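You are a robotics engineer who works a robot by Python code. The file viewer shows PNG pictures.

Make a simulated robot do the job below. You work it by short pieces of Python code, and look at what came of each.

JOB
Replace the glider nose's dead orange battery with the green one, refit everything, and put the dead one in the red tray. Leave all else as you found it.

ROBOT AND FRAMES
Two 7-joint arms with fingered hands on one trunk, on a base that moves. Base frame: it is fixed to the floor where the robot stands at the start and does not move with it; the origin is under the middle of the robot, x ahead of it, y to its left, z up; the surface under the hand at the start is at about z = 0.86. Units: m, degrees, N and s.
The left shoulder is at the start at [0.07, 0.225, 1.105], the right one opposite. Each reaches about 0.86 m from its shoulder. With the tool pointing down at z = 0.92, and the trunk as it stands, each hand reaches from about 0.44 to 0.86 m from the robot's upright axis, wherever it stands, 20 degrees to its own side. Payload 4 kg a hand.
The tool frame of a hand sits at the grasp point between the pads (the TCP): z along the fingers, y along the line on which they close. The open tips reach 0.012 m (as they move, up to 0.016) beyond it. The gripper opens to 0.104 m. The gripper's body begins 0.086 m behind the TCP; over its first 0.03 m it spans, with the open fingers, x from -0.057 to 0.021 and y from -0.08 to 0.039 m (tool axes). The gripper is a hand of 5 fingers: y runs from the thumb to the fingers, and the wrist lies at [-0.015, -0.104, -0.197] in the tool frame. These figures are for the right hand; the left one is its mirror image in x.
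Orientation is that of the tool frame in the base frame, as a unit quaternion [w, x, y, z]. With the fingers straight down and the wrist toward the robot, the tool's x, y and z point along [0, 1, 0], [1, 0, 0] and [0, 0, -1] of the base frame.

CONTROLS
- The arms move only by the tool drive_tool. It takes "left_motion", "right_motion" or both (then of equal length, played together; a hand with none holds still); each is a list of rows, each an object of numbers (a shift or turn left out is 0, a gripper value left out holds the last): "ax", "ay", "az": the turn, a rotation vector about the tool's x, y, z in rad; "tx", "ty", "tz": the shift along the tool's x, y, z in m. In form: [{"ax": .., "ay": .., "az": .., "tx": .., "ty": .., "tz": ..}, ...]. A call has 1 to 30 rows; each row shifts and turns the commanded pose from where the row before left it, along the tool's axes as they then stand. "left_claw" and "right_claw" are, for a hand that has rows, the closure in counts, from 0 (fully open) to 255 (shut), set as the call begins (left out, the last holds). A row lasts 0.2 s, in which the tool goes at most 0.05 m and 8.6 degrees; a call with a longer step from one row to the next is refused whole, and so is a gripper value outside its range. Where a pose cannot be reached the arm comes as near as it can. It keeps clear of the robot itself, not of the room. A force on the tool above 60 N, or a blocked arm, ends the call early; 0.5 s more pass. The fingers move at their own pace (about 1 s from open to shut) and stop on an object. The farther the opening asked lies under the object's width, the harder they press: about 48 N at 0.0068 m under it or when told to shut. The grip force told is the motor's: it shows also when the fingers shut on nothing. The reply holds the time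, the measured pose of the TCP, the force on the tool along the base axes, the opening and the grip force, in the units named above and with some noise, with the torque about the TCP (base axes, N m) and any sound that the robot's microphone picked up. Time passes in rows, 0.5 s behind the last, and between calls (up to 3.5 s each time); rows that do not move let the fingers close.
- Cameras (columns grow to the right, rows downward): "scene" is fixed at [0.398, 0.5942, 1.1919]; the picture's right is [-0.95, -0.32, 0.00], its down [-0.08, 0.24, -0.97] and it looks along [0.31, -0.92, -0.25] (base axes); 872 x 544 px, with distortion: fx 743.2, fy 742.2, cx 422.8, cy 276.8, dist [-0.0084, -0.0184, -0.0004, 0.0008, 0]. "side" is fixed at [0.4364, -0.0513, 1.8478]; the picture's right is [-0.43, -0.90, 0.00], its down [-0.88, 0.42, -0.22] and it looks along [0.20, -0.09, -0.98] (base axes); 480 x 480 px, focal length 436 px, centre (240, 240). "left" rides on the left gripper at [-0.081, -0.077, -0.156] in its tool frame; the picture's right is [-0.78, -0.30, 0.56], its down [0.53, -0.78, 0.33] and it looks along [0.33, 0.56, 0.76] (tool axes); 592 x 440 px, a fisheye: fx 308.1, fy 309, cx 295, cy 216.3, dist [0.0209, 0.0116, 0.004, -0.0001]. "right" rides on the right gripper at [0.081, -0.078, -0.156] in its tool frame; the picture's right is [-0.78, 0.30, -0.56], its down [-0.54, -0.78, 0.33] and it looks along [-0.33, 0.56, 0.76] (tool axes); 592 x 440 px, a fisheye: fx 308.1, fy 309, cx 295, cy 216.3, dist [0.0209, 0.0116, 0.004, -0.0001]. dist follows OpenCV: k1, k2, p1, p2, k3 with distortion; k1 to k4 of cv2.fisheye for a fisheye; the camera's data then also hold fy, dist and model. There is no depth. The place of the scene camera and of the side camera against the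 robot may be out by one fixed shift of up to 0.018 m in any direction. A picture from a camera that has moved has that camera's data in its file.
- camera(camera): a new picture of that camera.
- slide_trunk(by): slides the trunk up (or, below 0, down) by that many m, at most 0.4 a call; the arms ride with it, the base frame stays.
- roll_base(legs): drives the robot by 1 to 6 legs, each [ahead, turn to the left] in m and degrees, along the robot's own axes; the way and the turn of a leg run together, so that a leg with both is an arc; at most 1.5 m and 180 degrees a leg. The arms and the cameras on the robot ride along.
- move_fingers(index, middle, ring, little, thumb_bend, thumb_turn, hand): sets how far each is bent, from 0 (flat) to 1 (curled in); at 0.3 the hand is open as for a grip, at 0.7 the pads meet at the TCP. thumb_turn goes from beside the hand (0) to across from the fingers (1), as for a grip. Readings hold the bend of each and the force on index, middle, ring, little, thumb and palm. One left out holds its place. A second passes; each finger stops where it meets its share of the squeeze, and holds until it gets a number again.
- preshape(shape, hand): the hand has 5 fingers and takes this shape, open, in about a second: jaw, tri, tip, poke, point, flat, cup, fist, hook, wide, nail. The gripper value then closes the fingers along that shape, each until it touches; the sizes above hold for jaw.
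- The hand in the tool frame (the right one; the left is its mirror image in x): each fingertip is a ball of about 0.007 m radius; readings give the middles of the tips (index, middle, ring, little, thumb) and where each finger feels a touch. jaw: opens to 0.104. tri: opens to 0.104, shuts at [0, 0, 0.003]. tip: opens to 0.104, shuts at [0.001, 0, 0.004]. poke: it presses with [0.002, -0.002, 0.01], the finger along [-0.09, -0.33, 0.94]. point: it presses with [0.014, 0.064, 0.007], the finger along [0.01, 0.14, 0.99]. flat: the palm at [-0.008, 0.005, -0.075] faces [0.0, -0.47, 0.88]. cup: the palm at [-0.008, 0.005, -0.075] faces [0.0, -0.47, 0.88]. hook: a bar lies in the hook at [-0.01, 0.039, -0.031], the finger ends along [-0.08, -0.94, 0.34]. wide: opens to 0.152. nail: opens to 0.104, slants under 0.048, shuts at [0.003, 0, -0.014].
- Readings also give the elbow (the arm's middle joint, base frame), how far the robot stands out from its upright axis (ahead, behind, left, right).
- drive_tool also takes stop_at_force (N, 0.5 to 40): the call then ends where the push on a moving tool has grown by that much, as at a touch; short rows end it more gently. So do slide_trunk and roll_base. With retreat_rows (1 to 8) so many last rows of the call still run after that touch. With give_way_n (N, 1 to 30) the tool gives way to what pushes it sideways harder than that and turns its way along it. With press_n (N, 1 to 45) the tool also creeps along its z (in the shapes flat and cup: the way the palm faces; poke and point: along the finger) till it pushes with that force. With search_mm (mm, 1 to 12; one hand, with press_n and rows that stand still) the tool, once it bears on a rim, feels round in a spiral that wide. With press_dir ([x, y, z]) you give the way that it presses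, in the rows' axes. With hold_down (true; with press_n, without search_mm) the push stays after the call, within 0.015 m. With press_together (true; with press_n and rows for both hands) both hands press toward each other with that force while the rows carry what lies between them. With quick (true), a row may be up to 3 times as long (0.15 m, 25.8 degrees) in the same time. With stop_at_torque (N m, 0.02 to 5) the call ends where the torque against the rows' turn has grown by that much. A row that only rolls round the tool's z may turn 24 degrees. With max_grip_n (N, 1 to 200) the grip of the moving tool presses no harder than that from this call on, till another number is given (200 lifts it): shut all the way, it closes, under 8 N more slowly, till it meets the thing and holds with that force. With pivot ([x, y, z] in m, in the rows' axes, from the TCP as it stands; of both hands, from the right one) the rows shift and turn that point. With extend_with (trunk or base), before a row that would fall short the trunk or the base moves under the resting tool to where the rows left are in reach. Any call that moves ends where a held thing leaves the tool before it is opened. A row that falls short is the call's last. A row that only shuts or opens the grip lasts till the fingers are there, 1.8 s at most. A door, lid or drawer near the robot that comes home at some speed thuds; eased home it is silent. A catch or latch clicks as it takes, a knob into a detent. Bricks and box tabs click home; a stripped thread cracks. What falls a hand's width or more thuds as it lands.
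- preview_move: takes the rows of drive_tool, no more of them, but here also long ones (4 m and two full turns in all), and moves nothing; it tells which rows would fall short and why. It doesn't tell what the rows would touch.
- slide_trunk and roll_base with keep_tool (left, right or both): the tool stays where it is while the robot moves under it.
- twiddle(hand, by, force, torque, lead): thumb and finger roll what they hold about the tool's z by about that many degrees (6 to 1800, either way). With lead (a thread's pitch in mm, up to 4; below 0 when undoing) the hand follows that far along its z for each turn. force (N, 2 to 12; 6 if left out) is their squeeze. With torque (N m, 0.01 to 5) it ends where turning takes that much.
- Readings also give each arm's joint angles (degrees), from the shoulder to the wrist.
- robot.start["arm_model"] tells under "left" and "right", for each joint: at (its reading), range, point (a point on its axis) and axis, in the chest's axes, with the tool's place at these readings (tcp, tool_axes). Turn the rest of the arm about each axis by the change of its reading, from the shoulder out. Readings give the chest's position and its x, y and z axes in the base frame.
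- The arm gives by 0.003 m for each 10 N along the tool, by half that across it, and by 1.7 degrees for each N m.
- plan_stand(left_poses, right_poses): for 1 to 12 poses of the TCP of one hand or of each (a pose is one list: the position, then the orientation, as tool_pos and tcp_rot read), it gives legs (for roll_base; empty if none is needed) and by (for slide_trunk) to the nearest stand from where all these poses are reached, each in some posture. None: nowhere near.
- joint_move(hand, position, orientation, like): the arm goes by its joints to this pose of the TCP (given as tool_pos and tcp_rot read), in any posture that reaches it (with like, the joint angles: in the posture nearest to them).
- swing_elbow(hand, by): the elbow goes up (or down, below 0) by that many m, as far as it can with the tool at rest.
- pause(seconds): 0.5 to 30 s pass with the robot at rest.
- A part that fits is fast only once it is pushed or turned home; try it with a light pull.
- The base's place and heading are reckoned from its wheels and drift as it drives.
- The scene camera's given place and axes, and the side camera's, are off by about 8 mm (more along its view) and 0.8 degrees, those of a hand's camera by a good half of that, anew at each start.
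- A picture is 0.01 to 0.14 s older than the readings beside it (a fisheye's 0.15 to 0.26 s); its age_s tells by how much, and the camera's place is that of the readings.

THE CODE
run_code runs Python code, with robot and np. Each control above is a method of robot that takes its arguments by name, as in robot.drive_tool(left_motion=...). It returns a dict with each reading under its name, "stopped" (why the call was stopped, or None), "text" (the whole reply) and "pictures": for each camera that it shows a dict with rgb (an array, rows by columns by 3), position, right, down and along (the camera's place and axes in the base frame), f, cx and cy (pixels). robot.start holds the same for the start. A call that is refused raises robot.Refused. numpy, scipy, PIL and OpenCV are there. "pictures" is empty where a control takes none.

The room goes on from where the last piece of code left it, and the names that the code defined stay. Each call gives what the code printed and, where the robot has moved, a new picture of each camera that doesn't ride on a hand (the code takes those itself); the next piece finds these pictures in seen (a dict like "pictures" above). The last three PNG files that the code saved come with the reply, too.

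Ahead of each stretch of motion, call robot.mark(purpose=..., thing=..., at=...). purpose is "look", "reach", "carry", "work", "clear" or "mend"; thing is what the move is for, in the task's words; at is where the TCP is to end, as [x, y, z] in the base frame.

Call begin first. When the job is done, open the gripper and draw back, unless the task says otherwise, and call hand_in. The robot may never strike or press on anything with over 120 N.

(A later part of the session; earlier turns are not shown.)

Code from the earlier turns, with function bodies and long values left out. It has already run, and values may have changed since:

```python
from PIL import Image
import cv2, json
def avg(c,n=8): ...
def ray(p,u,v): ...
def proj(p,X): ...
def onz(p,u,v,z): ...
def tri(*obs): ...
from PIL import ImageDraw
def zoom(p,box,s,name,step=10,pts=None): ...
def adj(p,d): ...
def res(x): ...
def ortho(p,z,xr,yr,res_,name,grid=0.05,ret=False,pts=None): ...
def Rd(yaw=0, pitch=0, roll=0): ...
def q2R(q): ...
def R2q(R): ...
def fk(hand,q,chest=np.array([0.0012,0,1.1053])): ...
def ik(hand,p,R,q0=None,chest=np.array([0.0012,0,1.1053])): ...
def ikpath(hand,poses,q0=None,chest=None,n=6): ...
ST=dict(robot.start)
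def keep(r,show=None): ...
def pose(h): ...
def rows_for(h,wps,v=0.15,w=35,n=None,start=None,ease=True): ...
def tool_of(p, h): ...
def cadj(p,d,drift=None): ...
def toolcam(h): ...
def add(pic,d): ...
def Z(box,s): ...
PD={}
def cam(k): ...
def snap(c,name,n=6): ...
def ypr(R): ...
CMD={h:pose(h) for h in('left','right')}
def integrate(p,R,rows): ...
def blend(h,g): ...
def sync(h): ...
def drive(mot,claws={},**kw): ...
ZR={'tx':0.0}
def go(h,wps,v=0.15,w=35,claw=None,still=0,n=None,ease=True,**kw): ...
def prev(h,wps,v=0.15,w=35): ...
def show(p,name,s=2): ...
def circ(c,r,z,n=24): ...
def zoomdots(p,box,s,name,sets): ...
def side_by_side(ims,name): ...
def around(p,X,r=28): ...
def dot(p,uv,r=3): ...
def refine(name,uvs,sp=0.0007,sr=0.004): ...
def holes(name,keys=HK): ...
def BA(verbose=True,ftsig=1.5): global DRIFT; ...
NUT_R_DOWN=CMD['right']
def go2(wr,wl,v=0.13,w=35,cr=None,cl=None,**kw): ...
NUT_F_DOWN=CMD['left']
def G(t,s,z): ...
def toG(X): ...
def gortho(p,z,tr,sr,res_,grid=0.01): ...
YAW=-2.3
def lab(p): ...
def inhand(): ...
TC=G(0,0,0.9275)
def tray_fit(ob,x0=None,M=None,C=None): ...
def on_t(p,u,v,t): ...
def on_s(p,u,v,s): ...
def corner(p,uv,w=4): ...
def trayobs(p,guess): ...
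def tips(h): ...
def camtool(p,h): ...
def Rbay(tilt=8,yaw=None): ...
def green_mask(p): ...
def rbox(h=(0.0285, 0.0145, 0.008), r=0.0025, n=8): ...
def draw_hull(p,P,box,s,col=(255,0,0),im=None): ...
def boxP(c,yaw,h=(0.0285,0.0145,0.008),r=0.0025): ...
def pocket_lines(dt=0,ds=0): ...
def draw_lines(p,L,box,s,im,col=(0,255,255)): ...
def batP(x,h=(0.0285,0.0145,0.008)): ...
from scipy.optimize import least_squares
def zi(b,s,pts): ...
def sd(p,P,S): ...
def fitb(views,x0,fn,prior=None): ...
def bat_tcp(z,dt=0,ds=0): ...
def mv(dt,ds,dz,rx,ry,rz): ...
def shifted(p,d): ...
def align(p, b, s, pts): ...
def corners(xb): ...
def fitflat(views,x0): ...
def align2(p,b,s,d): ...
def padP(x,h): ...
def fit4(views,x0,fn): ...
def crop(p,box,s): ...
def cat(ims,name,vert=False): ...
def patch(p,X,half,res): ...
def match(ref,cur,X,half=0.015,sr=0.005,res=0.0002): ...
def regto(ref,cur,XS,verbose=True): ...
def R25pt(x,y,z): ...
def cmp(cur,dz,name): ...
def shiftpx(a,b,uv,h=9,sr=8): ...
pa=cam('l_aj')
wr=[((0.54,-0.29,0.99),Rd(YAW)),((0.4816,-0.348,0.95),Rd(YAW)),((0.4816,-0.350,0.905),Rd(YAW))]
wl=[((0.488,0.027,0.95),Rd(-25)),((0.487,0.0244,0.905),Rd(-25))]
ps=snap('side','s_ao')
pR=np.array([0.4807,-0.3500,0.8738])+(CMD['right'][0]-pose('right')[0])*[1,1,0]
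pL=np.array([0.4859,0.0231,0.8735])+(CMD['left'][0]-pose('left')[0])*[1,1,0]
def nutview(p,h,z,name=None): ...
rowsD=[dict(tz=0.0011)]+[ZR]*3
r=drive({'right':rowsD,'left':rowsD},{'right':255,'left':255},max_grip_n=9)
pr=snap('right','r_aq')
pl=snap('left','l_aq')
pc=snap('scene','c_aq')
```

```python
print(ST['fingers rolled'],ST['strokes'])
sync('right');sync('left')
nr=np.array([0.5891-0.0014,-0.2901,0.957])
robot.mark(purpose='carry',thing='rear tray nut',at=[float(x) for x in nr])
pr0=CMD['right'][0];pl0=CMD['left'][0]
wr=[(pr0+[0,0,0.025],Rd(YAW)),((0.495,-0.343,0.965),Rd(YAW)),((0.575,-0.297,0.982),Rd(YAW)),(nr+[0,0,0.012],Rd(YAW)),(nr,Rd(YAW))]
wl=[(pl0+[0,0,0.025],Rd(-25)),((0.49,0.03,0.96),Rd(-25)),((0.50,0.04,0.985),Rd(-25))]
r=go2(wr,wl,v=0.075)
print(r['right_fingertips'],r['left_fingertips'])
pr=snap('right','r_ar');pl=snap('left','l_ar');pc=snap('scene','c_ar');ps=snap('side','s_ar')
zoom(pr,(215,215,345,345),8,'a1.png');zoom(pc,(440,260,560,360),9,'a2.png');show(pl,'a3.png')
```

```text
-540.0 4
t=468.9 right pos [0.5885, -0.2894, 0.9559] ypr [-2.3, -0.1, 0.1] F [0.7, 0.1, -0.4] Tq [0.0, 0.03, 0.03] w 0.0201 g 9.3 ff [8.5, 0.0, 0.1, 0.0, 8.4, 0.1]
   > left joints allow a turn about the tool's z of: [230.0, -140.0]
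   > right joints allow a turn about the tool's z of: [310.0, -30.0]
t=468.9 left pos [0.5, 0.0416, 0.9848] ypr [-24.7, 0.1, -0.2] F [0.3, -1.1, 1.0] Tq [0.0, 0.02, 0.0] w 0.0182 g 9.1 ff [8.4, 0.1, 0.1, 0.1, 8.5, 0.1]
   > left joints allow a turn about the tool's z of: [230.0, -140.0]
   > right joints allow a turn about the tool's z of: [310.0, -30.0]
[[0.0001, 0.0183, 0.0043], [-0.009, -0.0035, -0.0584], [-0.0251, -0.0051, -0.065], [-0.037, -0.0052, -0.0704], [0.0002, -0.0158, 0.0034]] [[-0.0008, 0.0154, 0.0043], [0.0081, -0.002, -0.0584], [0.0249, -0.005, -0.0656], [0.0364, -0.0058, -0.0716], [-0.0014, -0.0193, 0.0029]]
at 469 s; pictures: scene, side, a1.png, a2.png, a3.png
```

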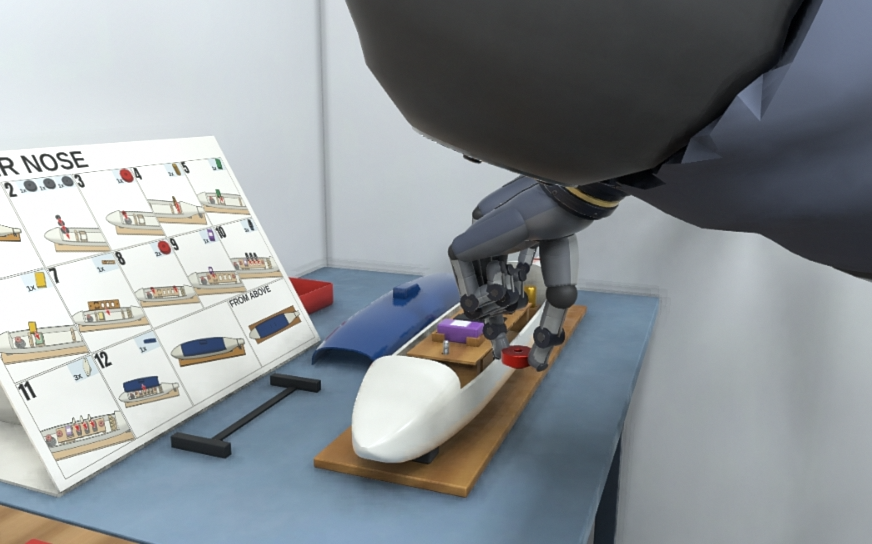

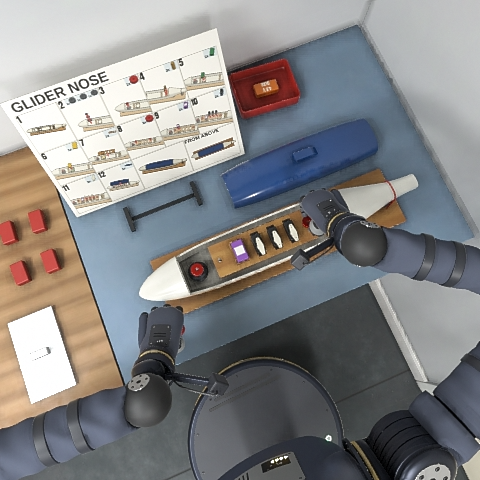

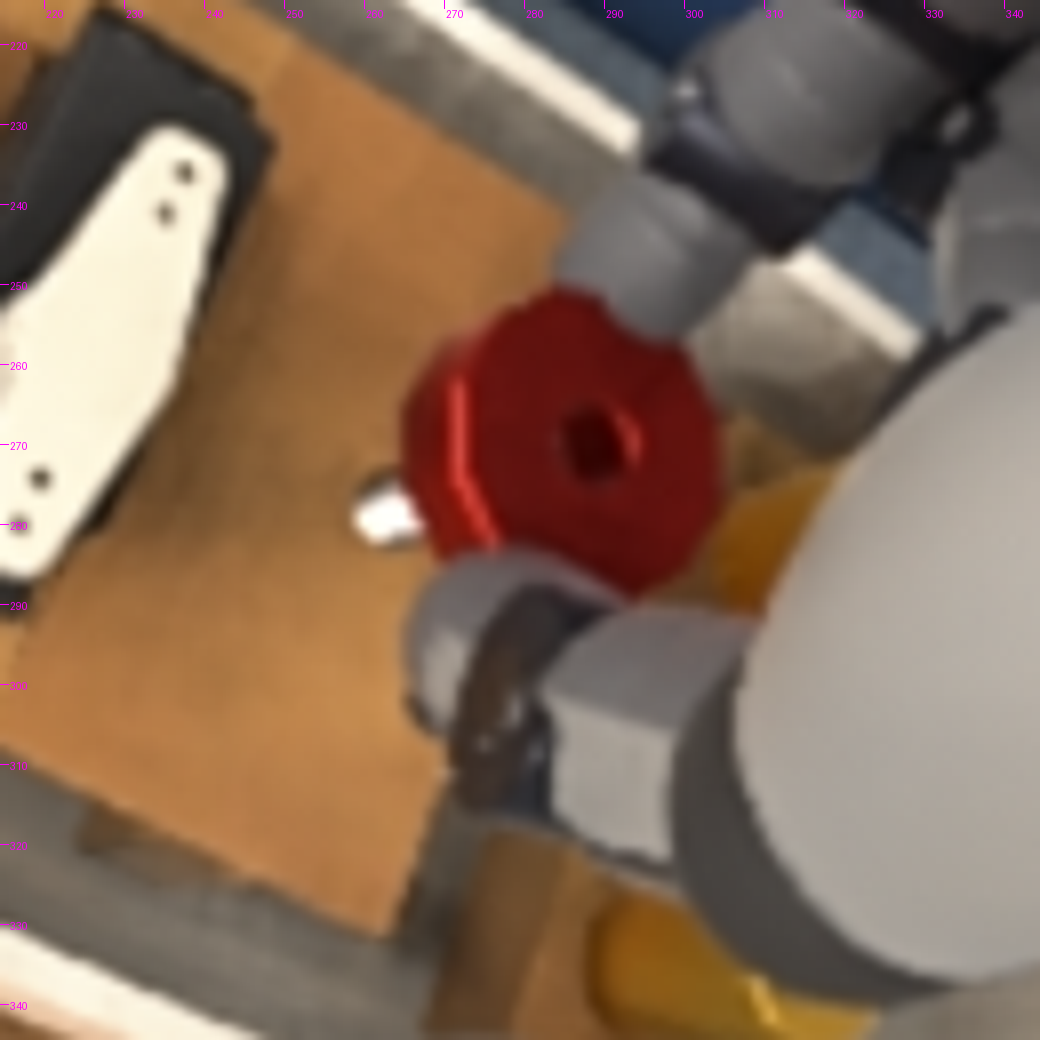

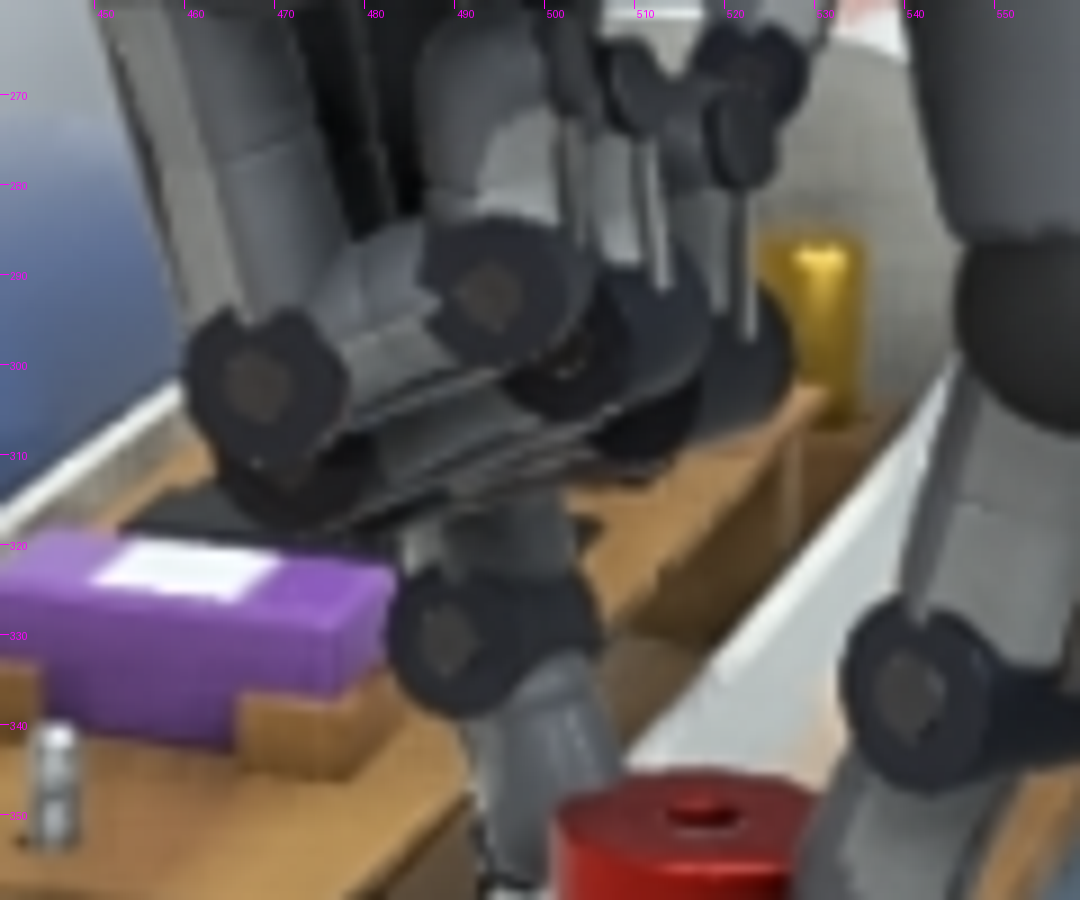

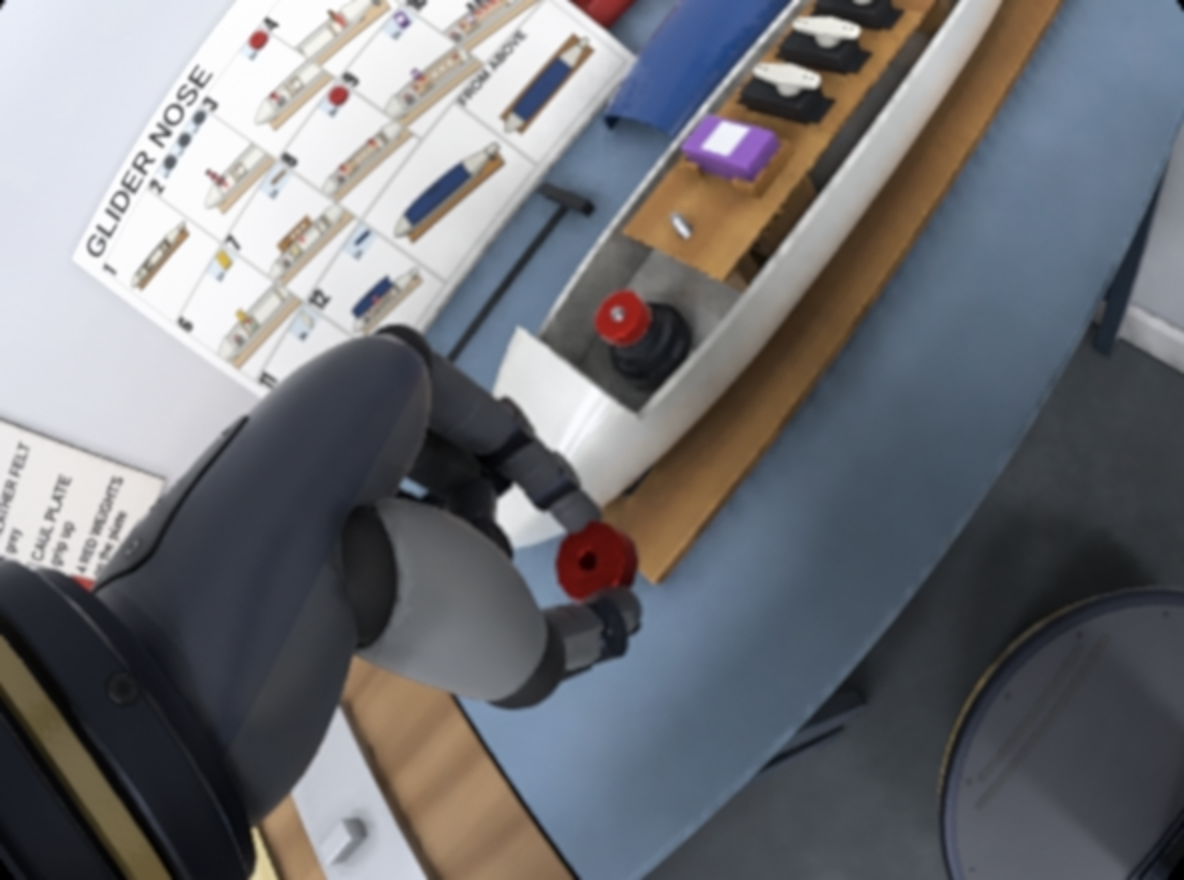

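```python
for k in['R8','R9','R10','R11','R12','R13','R14','R15','R16','r_ar']: print(k,np.round(toG(cam(k)['position']),4),np.round(cam(k)['along'],3),k in PD)
cat([crop(cam(k),(200,205,350,345),3) for k in['R10','R11','R12']],'t1.png');cat([crop(cam(k),(200,205,350,345),3) for k in['R13','R14','r_ar']],'t2.png')
cat([Image.open('t1.png'),Image.open('t2.png')],'a1.png',True)
cat([crop(cam('r_aq'),(255,240,320,305),10),crop(cam('r_ar'),(255,240,320,305),10)],'a2.png')
```

```text
R8 [-0.0736 -0.0241  1.1349] [ 0.531 -0.363 -0.766] True
R9 [-0.075  -0.0203  1.097 ] [ 0.536 -0.364 -0.761] True
R10 [-0.0758 -0.0195  1.0996] [ 0.535 -0.37  -0.76 ] True
R11 [-0.0756 -0.0189  1.1019] [ 0.536 -0.374 -0.757] True
R12 [-0.0872 -0.0343  1.1068] [ 0.585 -0.269 -0.765] True
R13 [-0.0868 -0.0346  1.1217] [ 0.591 -0.264 -0.762] False
R14 [-0.1812 -0.0852  1.0472] [ 0.536 -0.363 -0.762] True
R15 [-0.1818 -0.0847  1.032 ] [ 0.538 -0.362 -0.761] False
R16 [-0.1815 -0.0847  1.0318] [ 0.537 -0.362 -0.762] False
r_ar [-0.0767 -0.0195  1.1153] [ 0.535 -0.361 -0.764] False
at 469 s; pictures: t2.png, a1.png, a2.png
```

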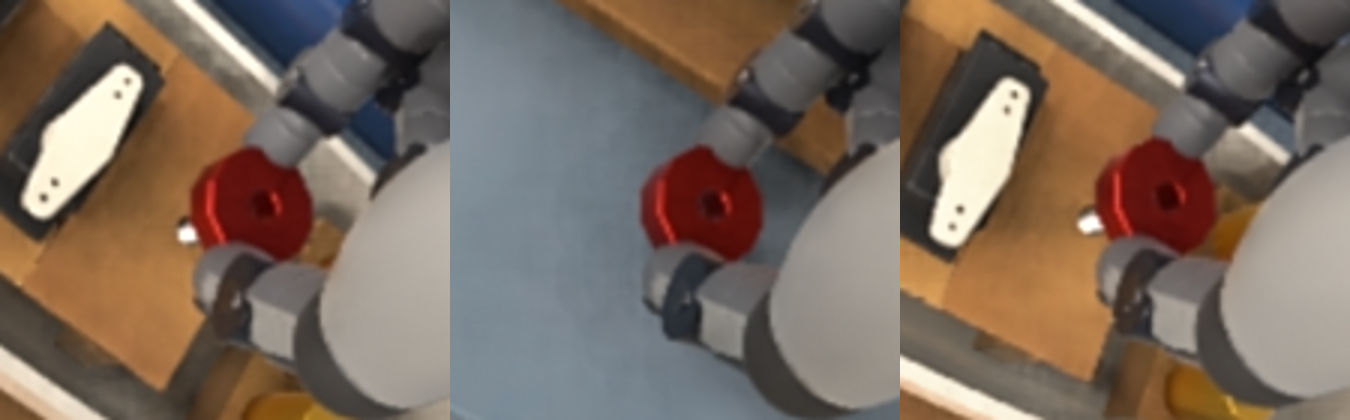

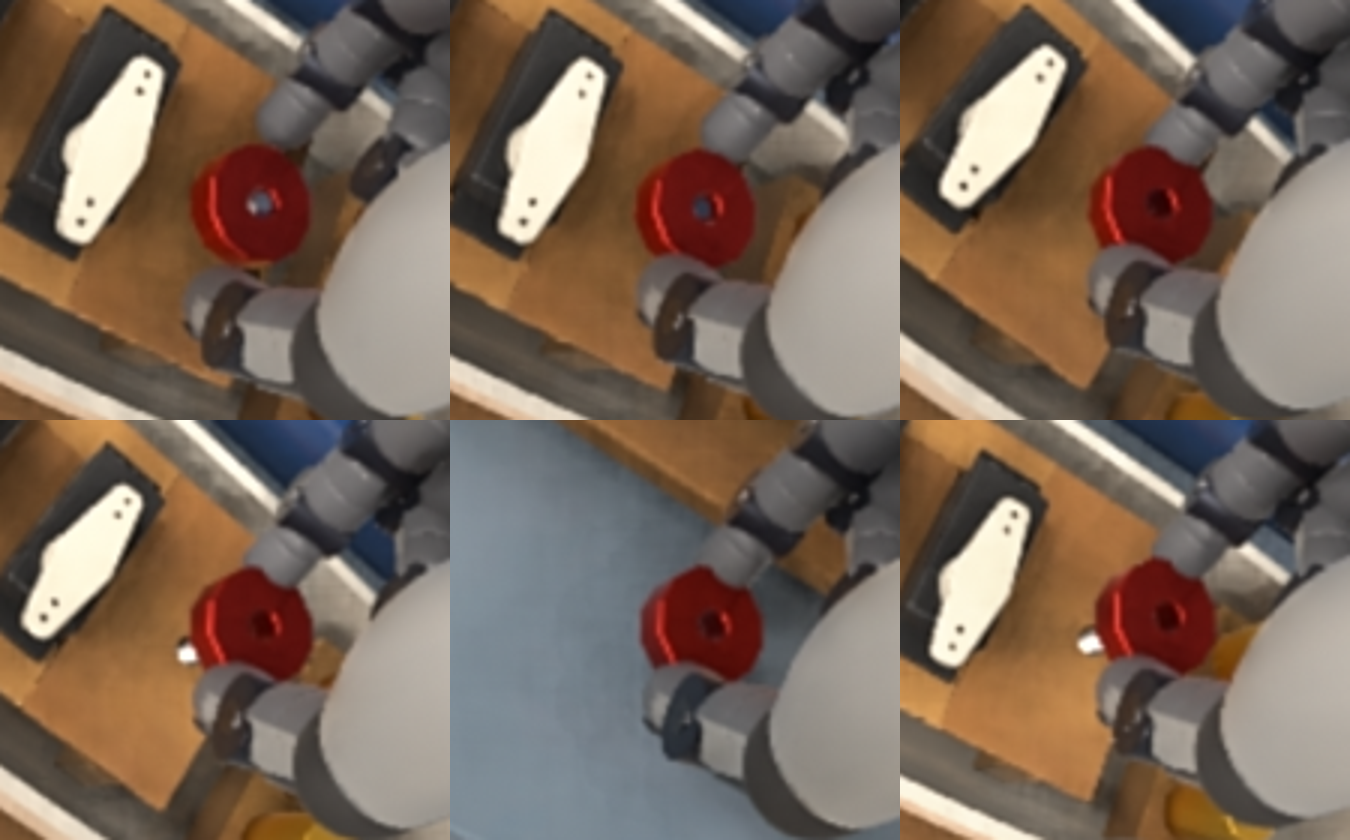

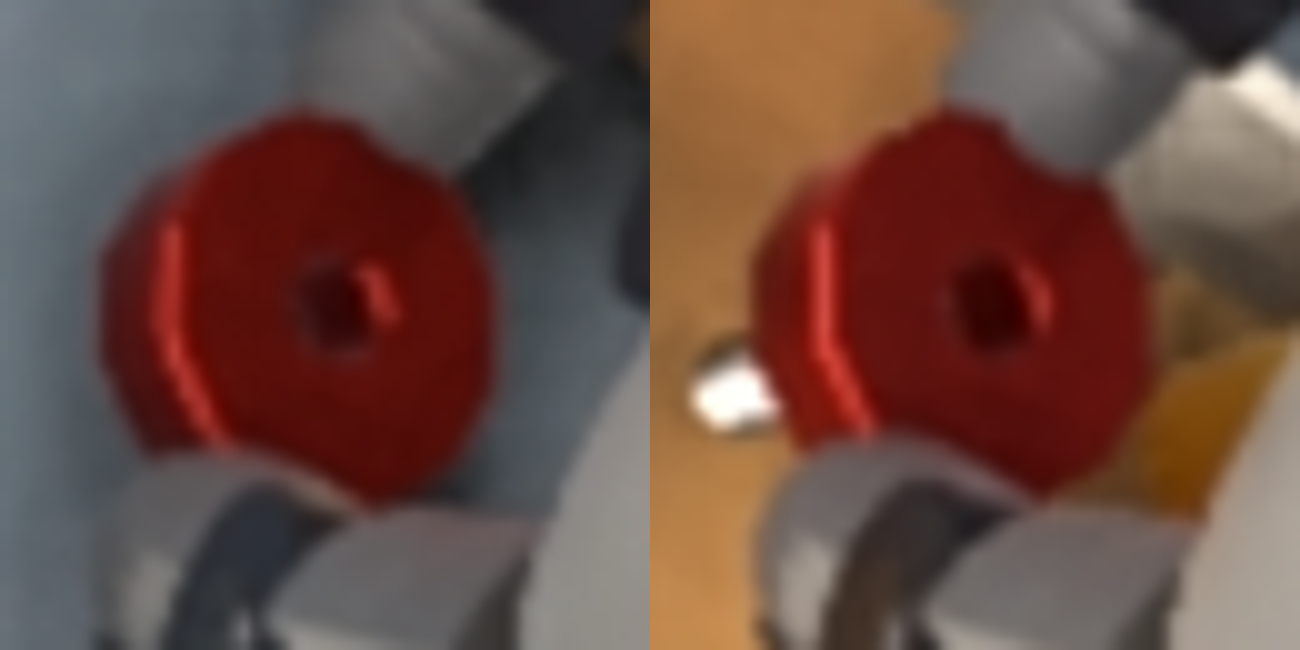

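```python
def nut_top(p,uv0,ztop):
    return onz(p,*uv0,ztop)
def redfit(p,c0,ztop,skip=None,r=0.0128,hgt=0.010):
    # fit a vertical cylinder outline to the red blob's free edge
    a=p['rgb'].astype(float);red=cv2.GaussianBlur((a[...,0]-np.maximum(a[...,1],a[...,2]))/(a[...,0]+20),(0,0),0.5)
    return red
out=[]
for k in['R13','r_ar']:
    o=holes(k);print(k,list(o));p=refine(k,o)
    dz=p['position'][2]-cam('r_aq')['position'][2]
    zt=0.871+dz;print('nut top z',round(zt,4))
    ims=[]
    for z in(0.9275,zt):
        im=Image.fromarray(patch(p,np.array([0.5891,-0.2901,z]),0.016,0.00007));d=ImageDraw.Draw(im);c=im.width//2
        for rr in((0.0025,0.0035) if z<0.93 else (0.003,0.013)): q=rr/0.00007;d.ellipse([c-q,c-q,c+q,c+q],outline=(0,255,255))
        ims.append(im)
    cat(ims,'t1.png');out.append(Image.open('t1.png').copy())
cat(out,'a1.png',True)
```

```text
R13 ['h1a', 'h1b', 'h2a', 'h2b', 'h3a', 'h3b']
R13 corr [ 0.0001  0.0007 -0.0016 -0.0011  0.0014  0.0012] rms 1.84
nut top z 0.9616
r_ar ['h1a', 'h1b', 'h2a', 'h2b', 'h3a', 'h3b']
r_ar corr [ 0.0021  0.0001 -0.0034  0.0004  0.0026 -0.0007] rms 0.24
nut top z 0.9578
at 469 s; pictures: t1.png, a1.png
```

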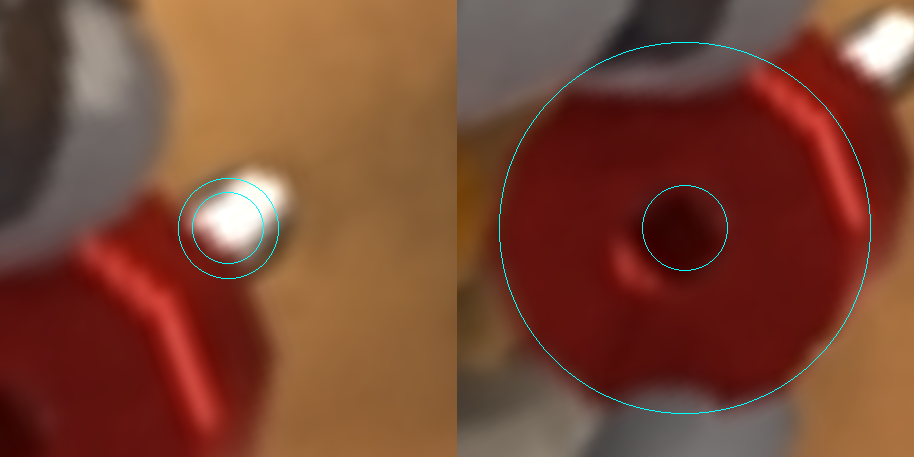

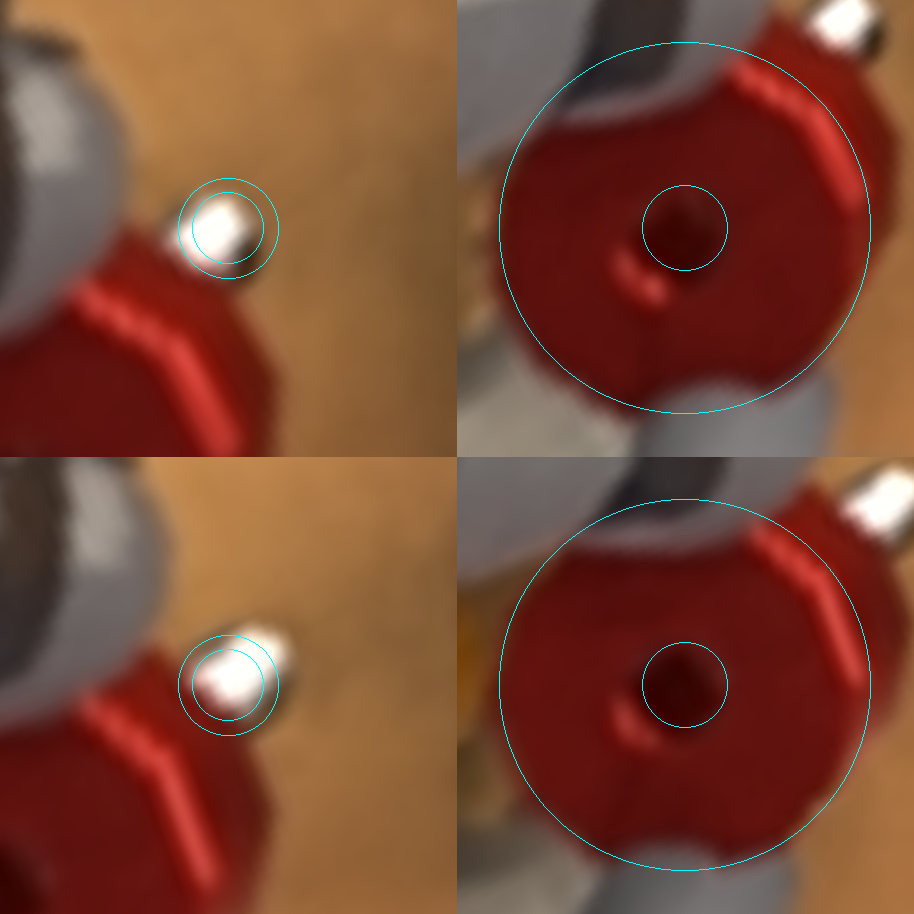

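```python
PD.pop('r_ar');PD.pop('R13')
cat([crop(cam('R10'),(0,0,592,440),1.5),crop(cam('r_ar'),(0,0,592,440),1.5)],'a1.png')
```

```text
at 469 s; pictures: a1.png
```

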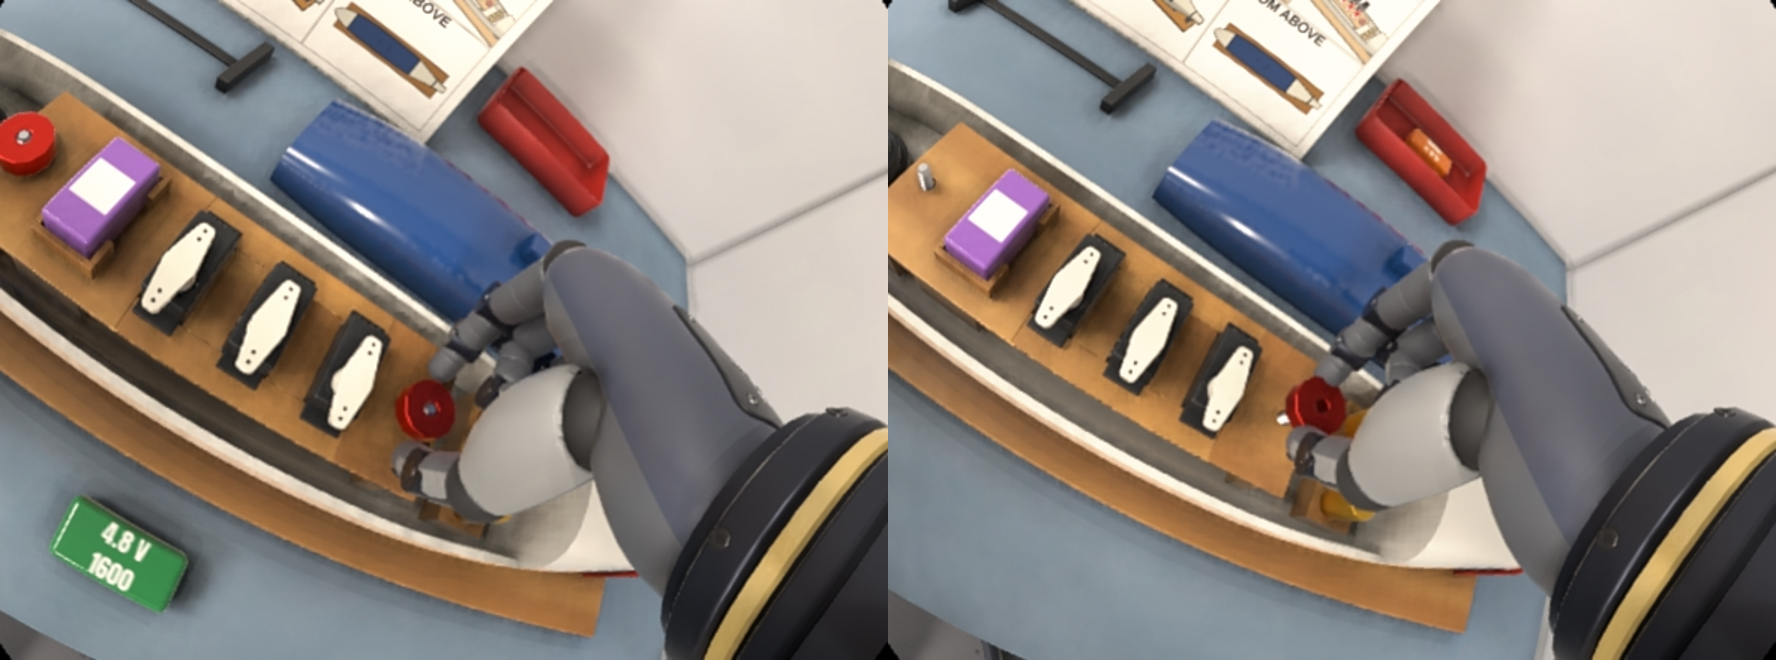

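```python
def regjoint(ref,cur,ST_,TR_,it=2):
    c=cur
    for _ in range(it):
        U=[];X=[];T=[]
        for tr,L in((0,ST_),(1,TR_)):
            for x,h in L:
                d,s=match(ref,c,x,h,res=0.00015)
                if _==it-1: print('  ',tr,np.round(x,3),np.round(d[:2]*1000,1),round(s,2))
                if s>0.85: U.append(proj(c,np.array([x+d]))[0]);X.append(x);T.append(tr)
        U=np.array(U);X=np.array(X);T=np.array(T)[:,None]
        def f(e):
            D=X-TC;XX=X+T*(np.c_[e[6]-e[8]*D[:,1],e[7]+e[8]*D[:,0],0*D[:,2]])
            return np.r_[((proj(cadj(cur,e[:6]),XX)-U)/0.3).ravel(),e[:3]/0.0015,e[3:6]/0.006,e[6:8]/0.001,e[8]/0.005]
        s=least_squares(f,np.zeros(9),x_scale=1e-3,loss='soft_l1');c=cadj(cur,s.x[:6])
    print('corr',s.x.round(4),'rms',np.sqrt(np.mean((s.fun[:-9]*0.3)**2)).round(2),'dpos',np.round(c['position']-cur['position'],4))
    return c
R10=cam('R10')
def rp(p,x,y,z): return onz(p,x/1.5-.5,y/1.5-.5,z)
S10=[(rp(R10,245,66,0.871),0.03),(rp(R10,592,633,0.870),0.012),(rp(R10,275,178,0.863),0.015),(rp(R10,425,142,0.866),0.02),(rp(R10,585,210,0.895),0.02),(rp(R10,585,575,0.92),0.006),(rp(R10,421,513,0.915),0.005),(rp(R10,352,478,0.9),0.005),(rp(R10,333,102,0.863),0.015)]
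T10=[(rp(R10,68,93,0.9275),0.006),(rp(R10,93,270,0.933),0.007),(rp(R10,40,225,0.935),0.005),(rp(R10,165,185,0.935),0.006),(rp(R10,116,328,0.9275),0.005),(rp(R10,295,438,0.9275),0.005),(rp(R10,208,198,0.9275),0.005),(rp(R10,392,322,0.9275),0.005)]
cur=regjoint(R10,cam('r_ar'),S10,T10)
def nutpatch(p,z,c=(0.5891,-0.2901)):
    im=Image.fromarray(patch(p,np.array([*c,z]),0.016,0.00006));d=ImageDraw.Draw(im);c=im.width//2
    for rr in(0.003,0.013): q=rr/0.00006;d.ellipse([c-q,c-q,c+q,c+q],outline=(0,255,255))
    return im
zt=0.871+cur['position'][2]-cam('r_aq')['position'][2];print(zt,pose('right')[0][2])
cat([nutpatch(R10,0.9375),nutpatch(cur,zt)],'a1.png')
```

```text
0 [ 0.771 -0.107  0.871] [0. 0.] 0.99
   0 [ 0.515 -0.517  0.87 ] [-0.3  4.4] 1.0
   0 [ 0.708 -0.176  0.863] [0.  0.3] 0.95
   0 [ 0.824 -0.252  0.866] [-4.5  0.7] 0.98
   0 [ 0.86  -0.409  0.895] [ 0.2 -0.4] 0.98
   0 [ 0.549 -0.431  0.92 ] [ 0.3 -1.3] 1.0
   0 [ 0.552 -0.315  0.915] [0.2 0.4] 0.94
   0 [ 0.557 -0.283  0.9  ] [ 0.3 -1.8] 0.95
   0 [ 0.801 -0.173  0.863] [-3.   0.2] 0.95
   1 [ 0.633 -0.079  0.928] [ 0.  -0.9] 0.86
   1 [ 0.571 -0.148  0.933] [ 0.3 -0.6] 0.95
   1 [ 0.573 -0.121  0.935] [ 0.6 -0.6] 0.96
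   1 [ 0.616 -0.15   0.935] [-0.2 -0.7] 0.96
   1 [ 0.559 -0.167  0.928] [ 0.6 -0.4] 0.96
   1 [ 0.556 -0.245  0.928] [0.7 4.9] 0.97
   1 [ 0.627 -0.166  0.928] [ 0.  -0.4] 0.97
   1 [ 0.624 -0.265  0.928] [-0.2 -0.4] 0.95
corr [ 0.003   0.0001 -0.0036  0.0026  0.0006  0.0049  0.0006  0.     -0.002 ] rms 1.54 dpos [-0.0012 -0.0011  0.0044]
0.9585021194907404 0.9559
at 469 s; pictures: a1.png
```

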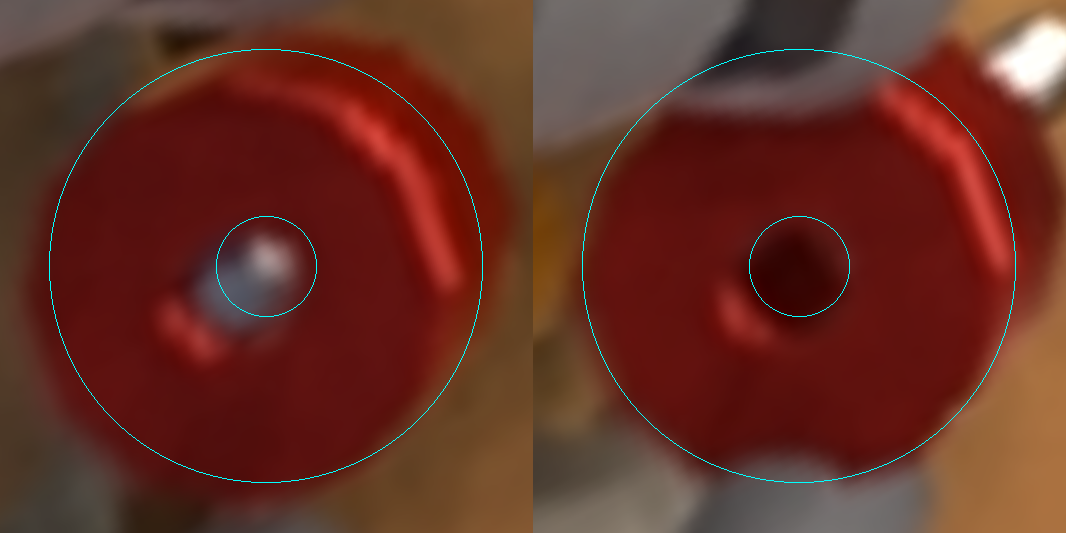

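```python
pt,Rt=CMD['right'];cb=pt.copy();print(pt)
robot.mark(purpose='carry',thing='rear tray nut onto its stud',at=[0.588,-0.290,0.943])
r=go('right',[(pt+[-0.0003,0.0004,-0.003],Rt),(pt+[-0.0003,0.0004,-0.016],Rt)],v=0.008,stop_at_force=2.2)
print(r['right_fingertips'])
pr=snap('right','r_as');zoom(pr,(215,215,345,345),8,'a1.png')
```

```text
[ 0.58798  -0.289855  0.956615]
STOPPED: stopped in row 11 (right hand): the force on the tool changed by as much as was asked; the commanded pose now lies on the row's line, as far along as the tool got
t=471.6 right pos [0.5881, -0.2906, 0.9434] ypr [-2.3, -0.1, 0.1] F [0.3, -2.0, -1.3] Tq [-0.04, -0.02, 0.0] w 0.0201 g 9.0 ff [9.0, 0.1, 0.0, 0.1, 8.5, 0.1]
   > right joints allow a turn about the tool's z of: [310.0, -30.0]
   > stopped in row 11 (right hand): the force on the tool changed by as much as was asked; the commanded pose now lies on the row's line, as far along as the tool got
[[0.0001, 0.0183, 0.0043], [-0.009, -0.0035, -0.0584], [-0.0246, -0.0038, -0.0657], [-0.037, -0.0052, -0.0704], [0.0002, -0.0158, 0.0034]]
at 472 s; pictures: scene, side, a1.png
```

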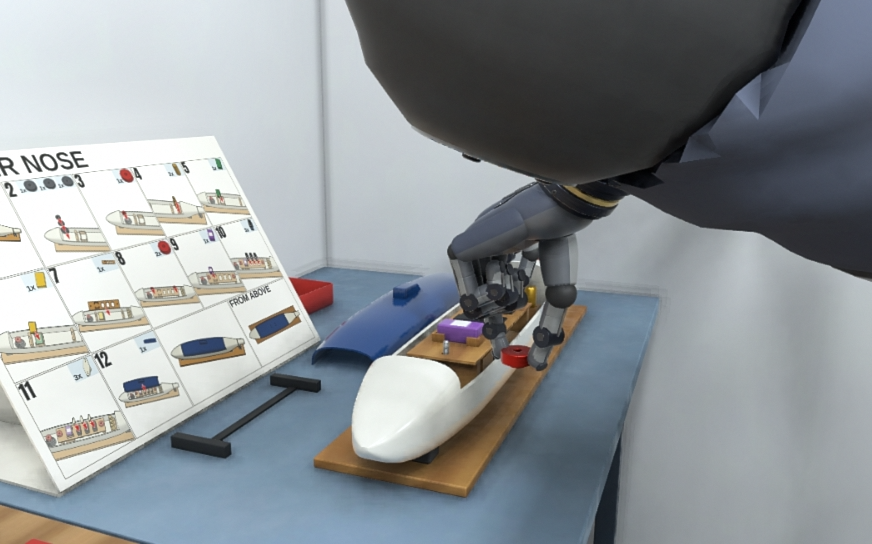

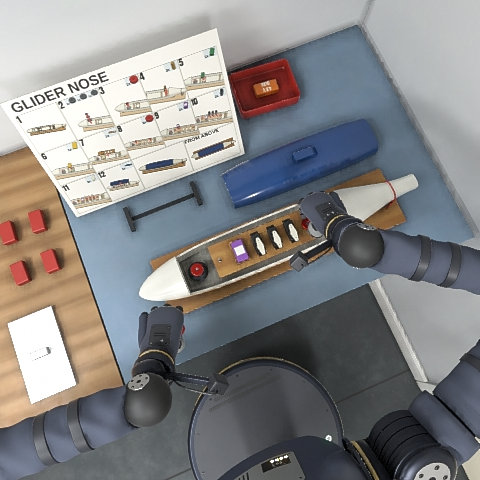

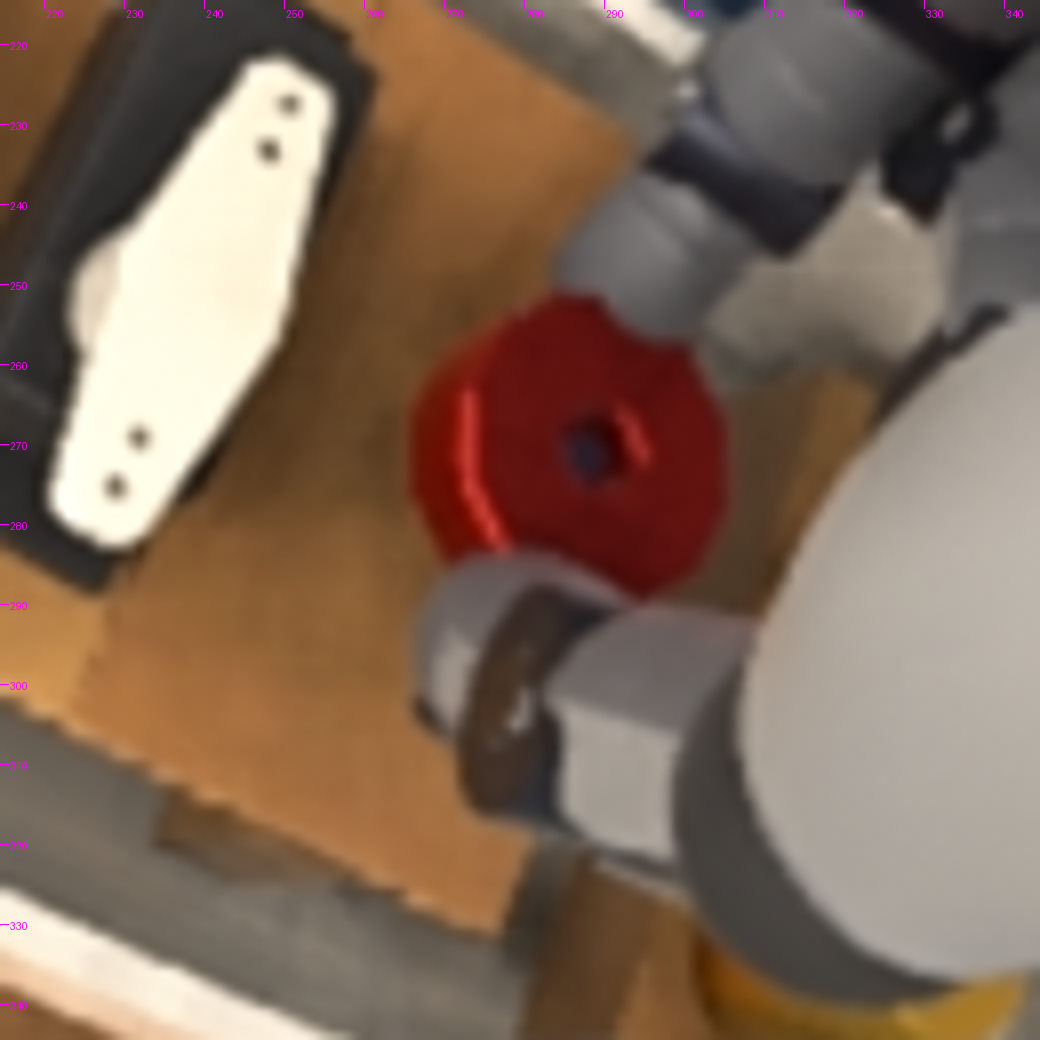

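```python
pt,Rt=CMD['right']
r=go('right',[(pt+[0.0004,-0.0008,-0.0005],Rt),(pt+[0.0006,-0.0010,-0.003],Rt)],v=0.005,stop_at_force=3.5)
print(r['right_fingertips'])
pr=snap('right','r_at');zoom(pr,(215,215,345,345),8,'a1.png')
```

```text
STOPPED: stopped in row 5 (right hand): the force on the tool changed by as much as was asked; the commanded pose now lies on the row's line, as far along as the tool got
t=473.3 right pos [0.5894, -0.2896, 0.9438] ypr [-2.3, -0.1, 0.1] F [-0.5, 0.1, 0.9] Tq [-0.01, -0.01, 0.04] w 0.02 g 9.2 ff [8.7, 0.0, 0.0, 0.0, 9.0, 0.1]
   > right joints allow a turn about the tool's z of: [310.0, -30.0]
   > stopped in row 5 (right hand): the force on the tool changed by as much as was asked; the commanded pose now lies on the row's line, as far along as the tool got
[[0.0001, 0.0183, 0.0043], [-0.009, -0.0035, -0.0584], [-0.0246, -0.0038, -0.0657], [-0.037, -0.0052, -0.0704], [0.0002, -0.0158, 0.0034]]
at 473 s; pictures: scene, side, a1.png
```

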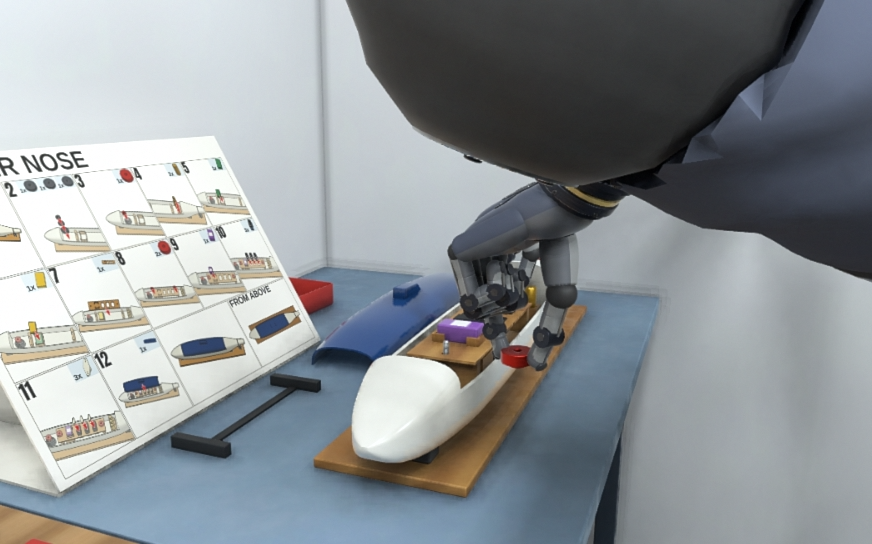

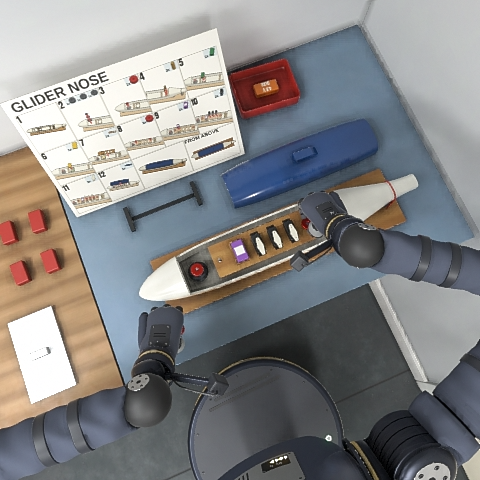

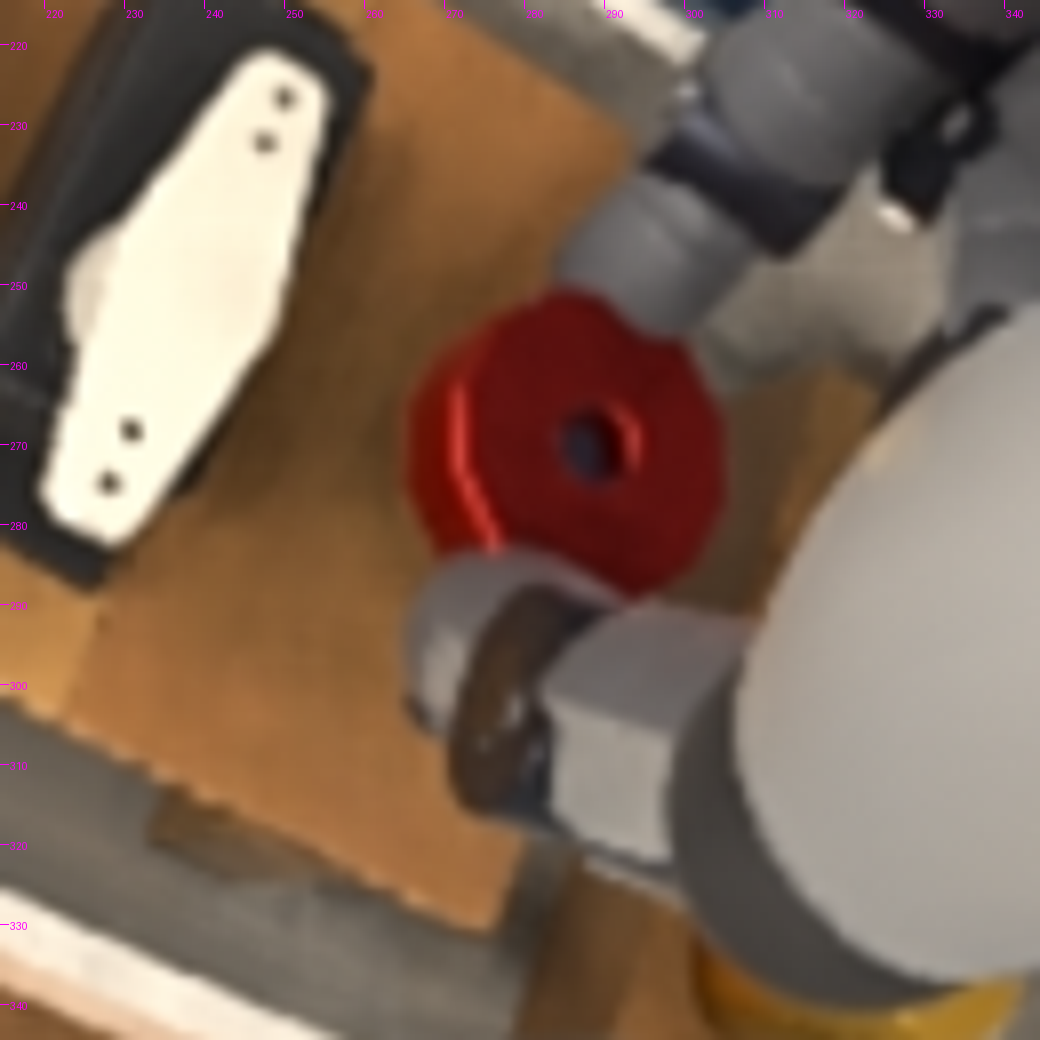

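```python
robot.mark(purpose='work',thing='rear tray nut, screw on',at=[0.589,-0.290,0.941])
r=keep(robot.twiddle(hand='right',by=810,force=8,torque=0.12,lead=0.8),'right');sync('right')
print(r['right_fingertips'])
pr=snap('right','r_au');zoom(pr,(215,215,345,345),8,'a1.png')
```

```text
t=515.1 right pos [0.5883, -0.2892, 0.941] ypr [-2.9, -0.0, 0.2] F [-0.1, 0.0, 0.6] Tq [0.02, -0.02, -0.02] w 0.0247 g 0.0 ff [0.0, 0.1, 0.0, 0.1, 0.1, 0.0]
   > fingers rolled: 813.0
   > strokes: 21
[[0.007, 0.0214, 0.0041], [-0.0094, -0.003, -0.0515], [-0.0255, -0.0046, -0.0581], [-0.0369, -0.0053, -0.0655], [-0.0082, -0.0191, 0.0027]]
at 515 s; pictures: scene, side, a1.png
```

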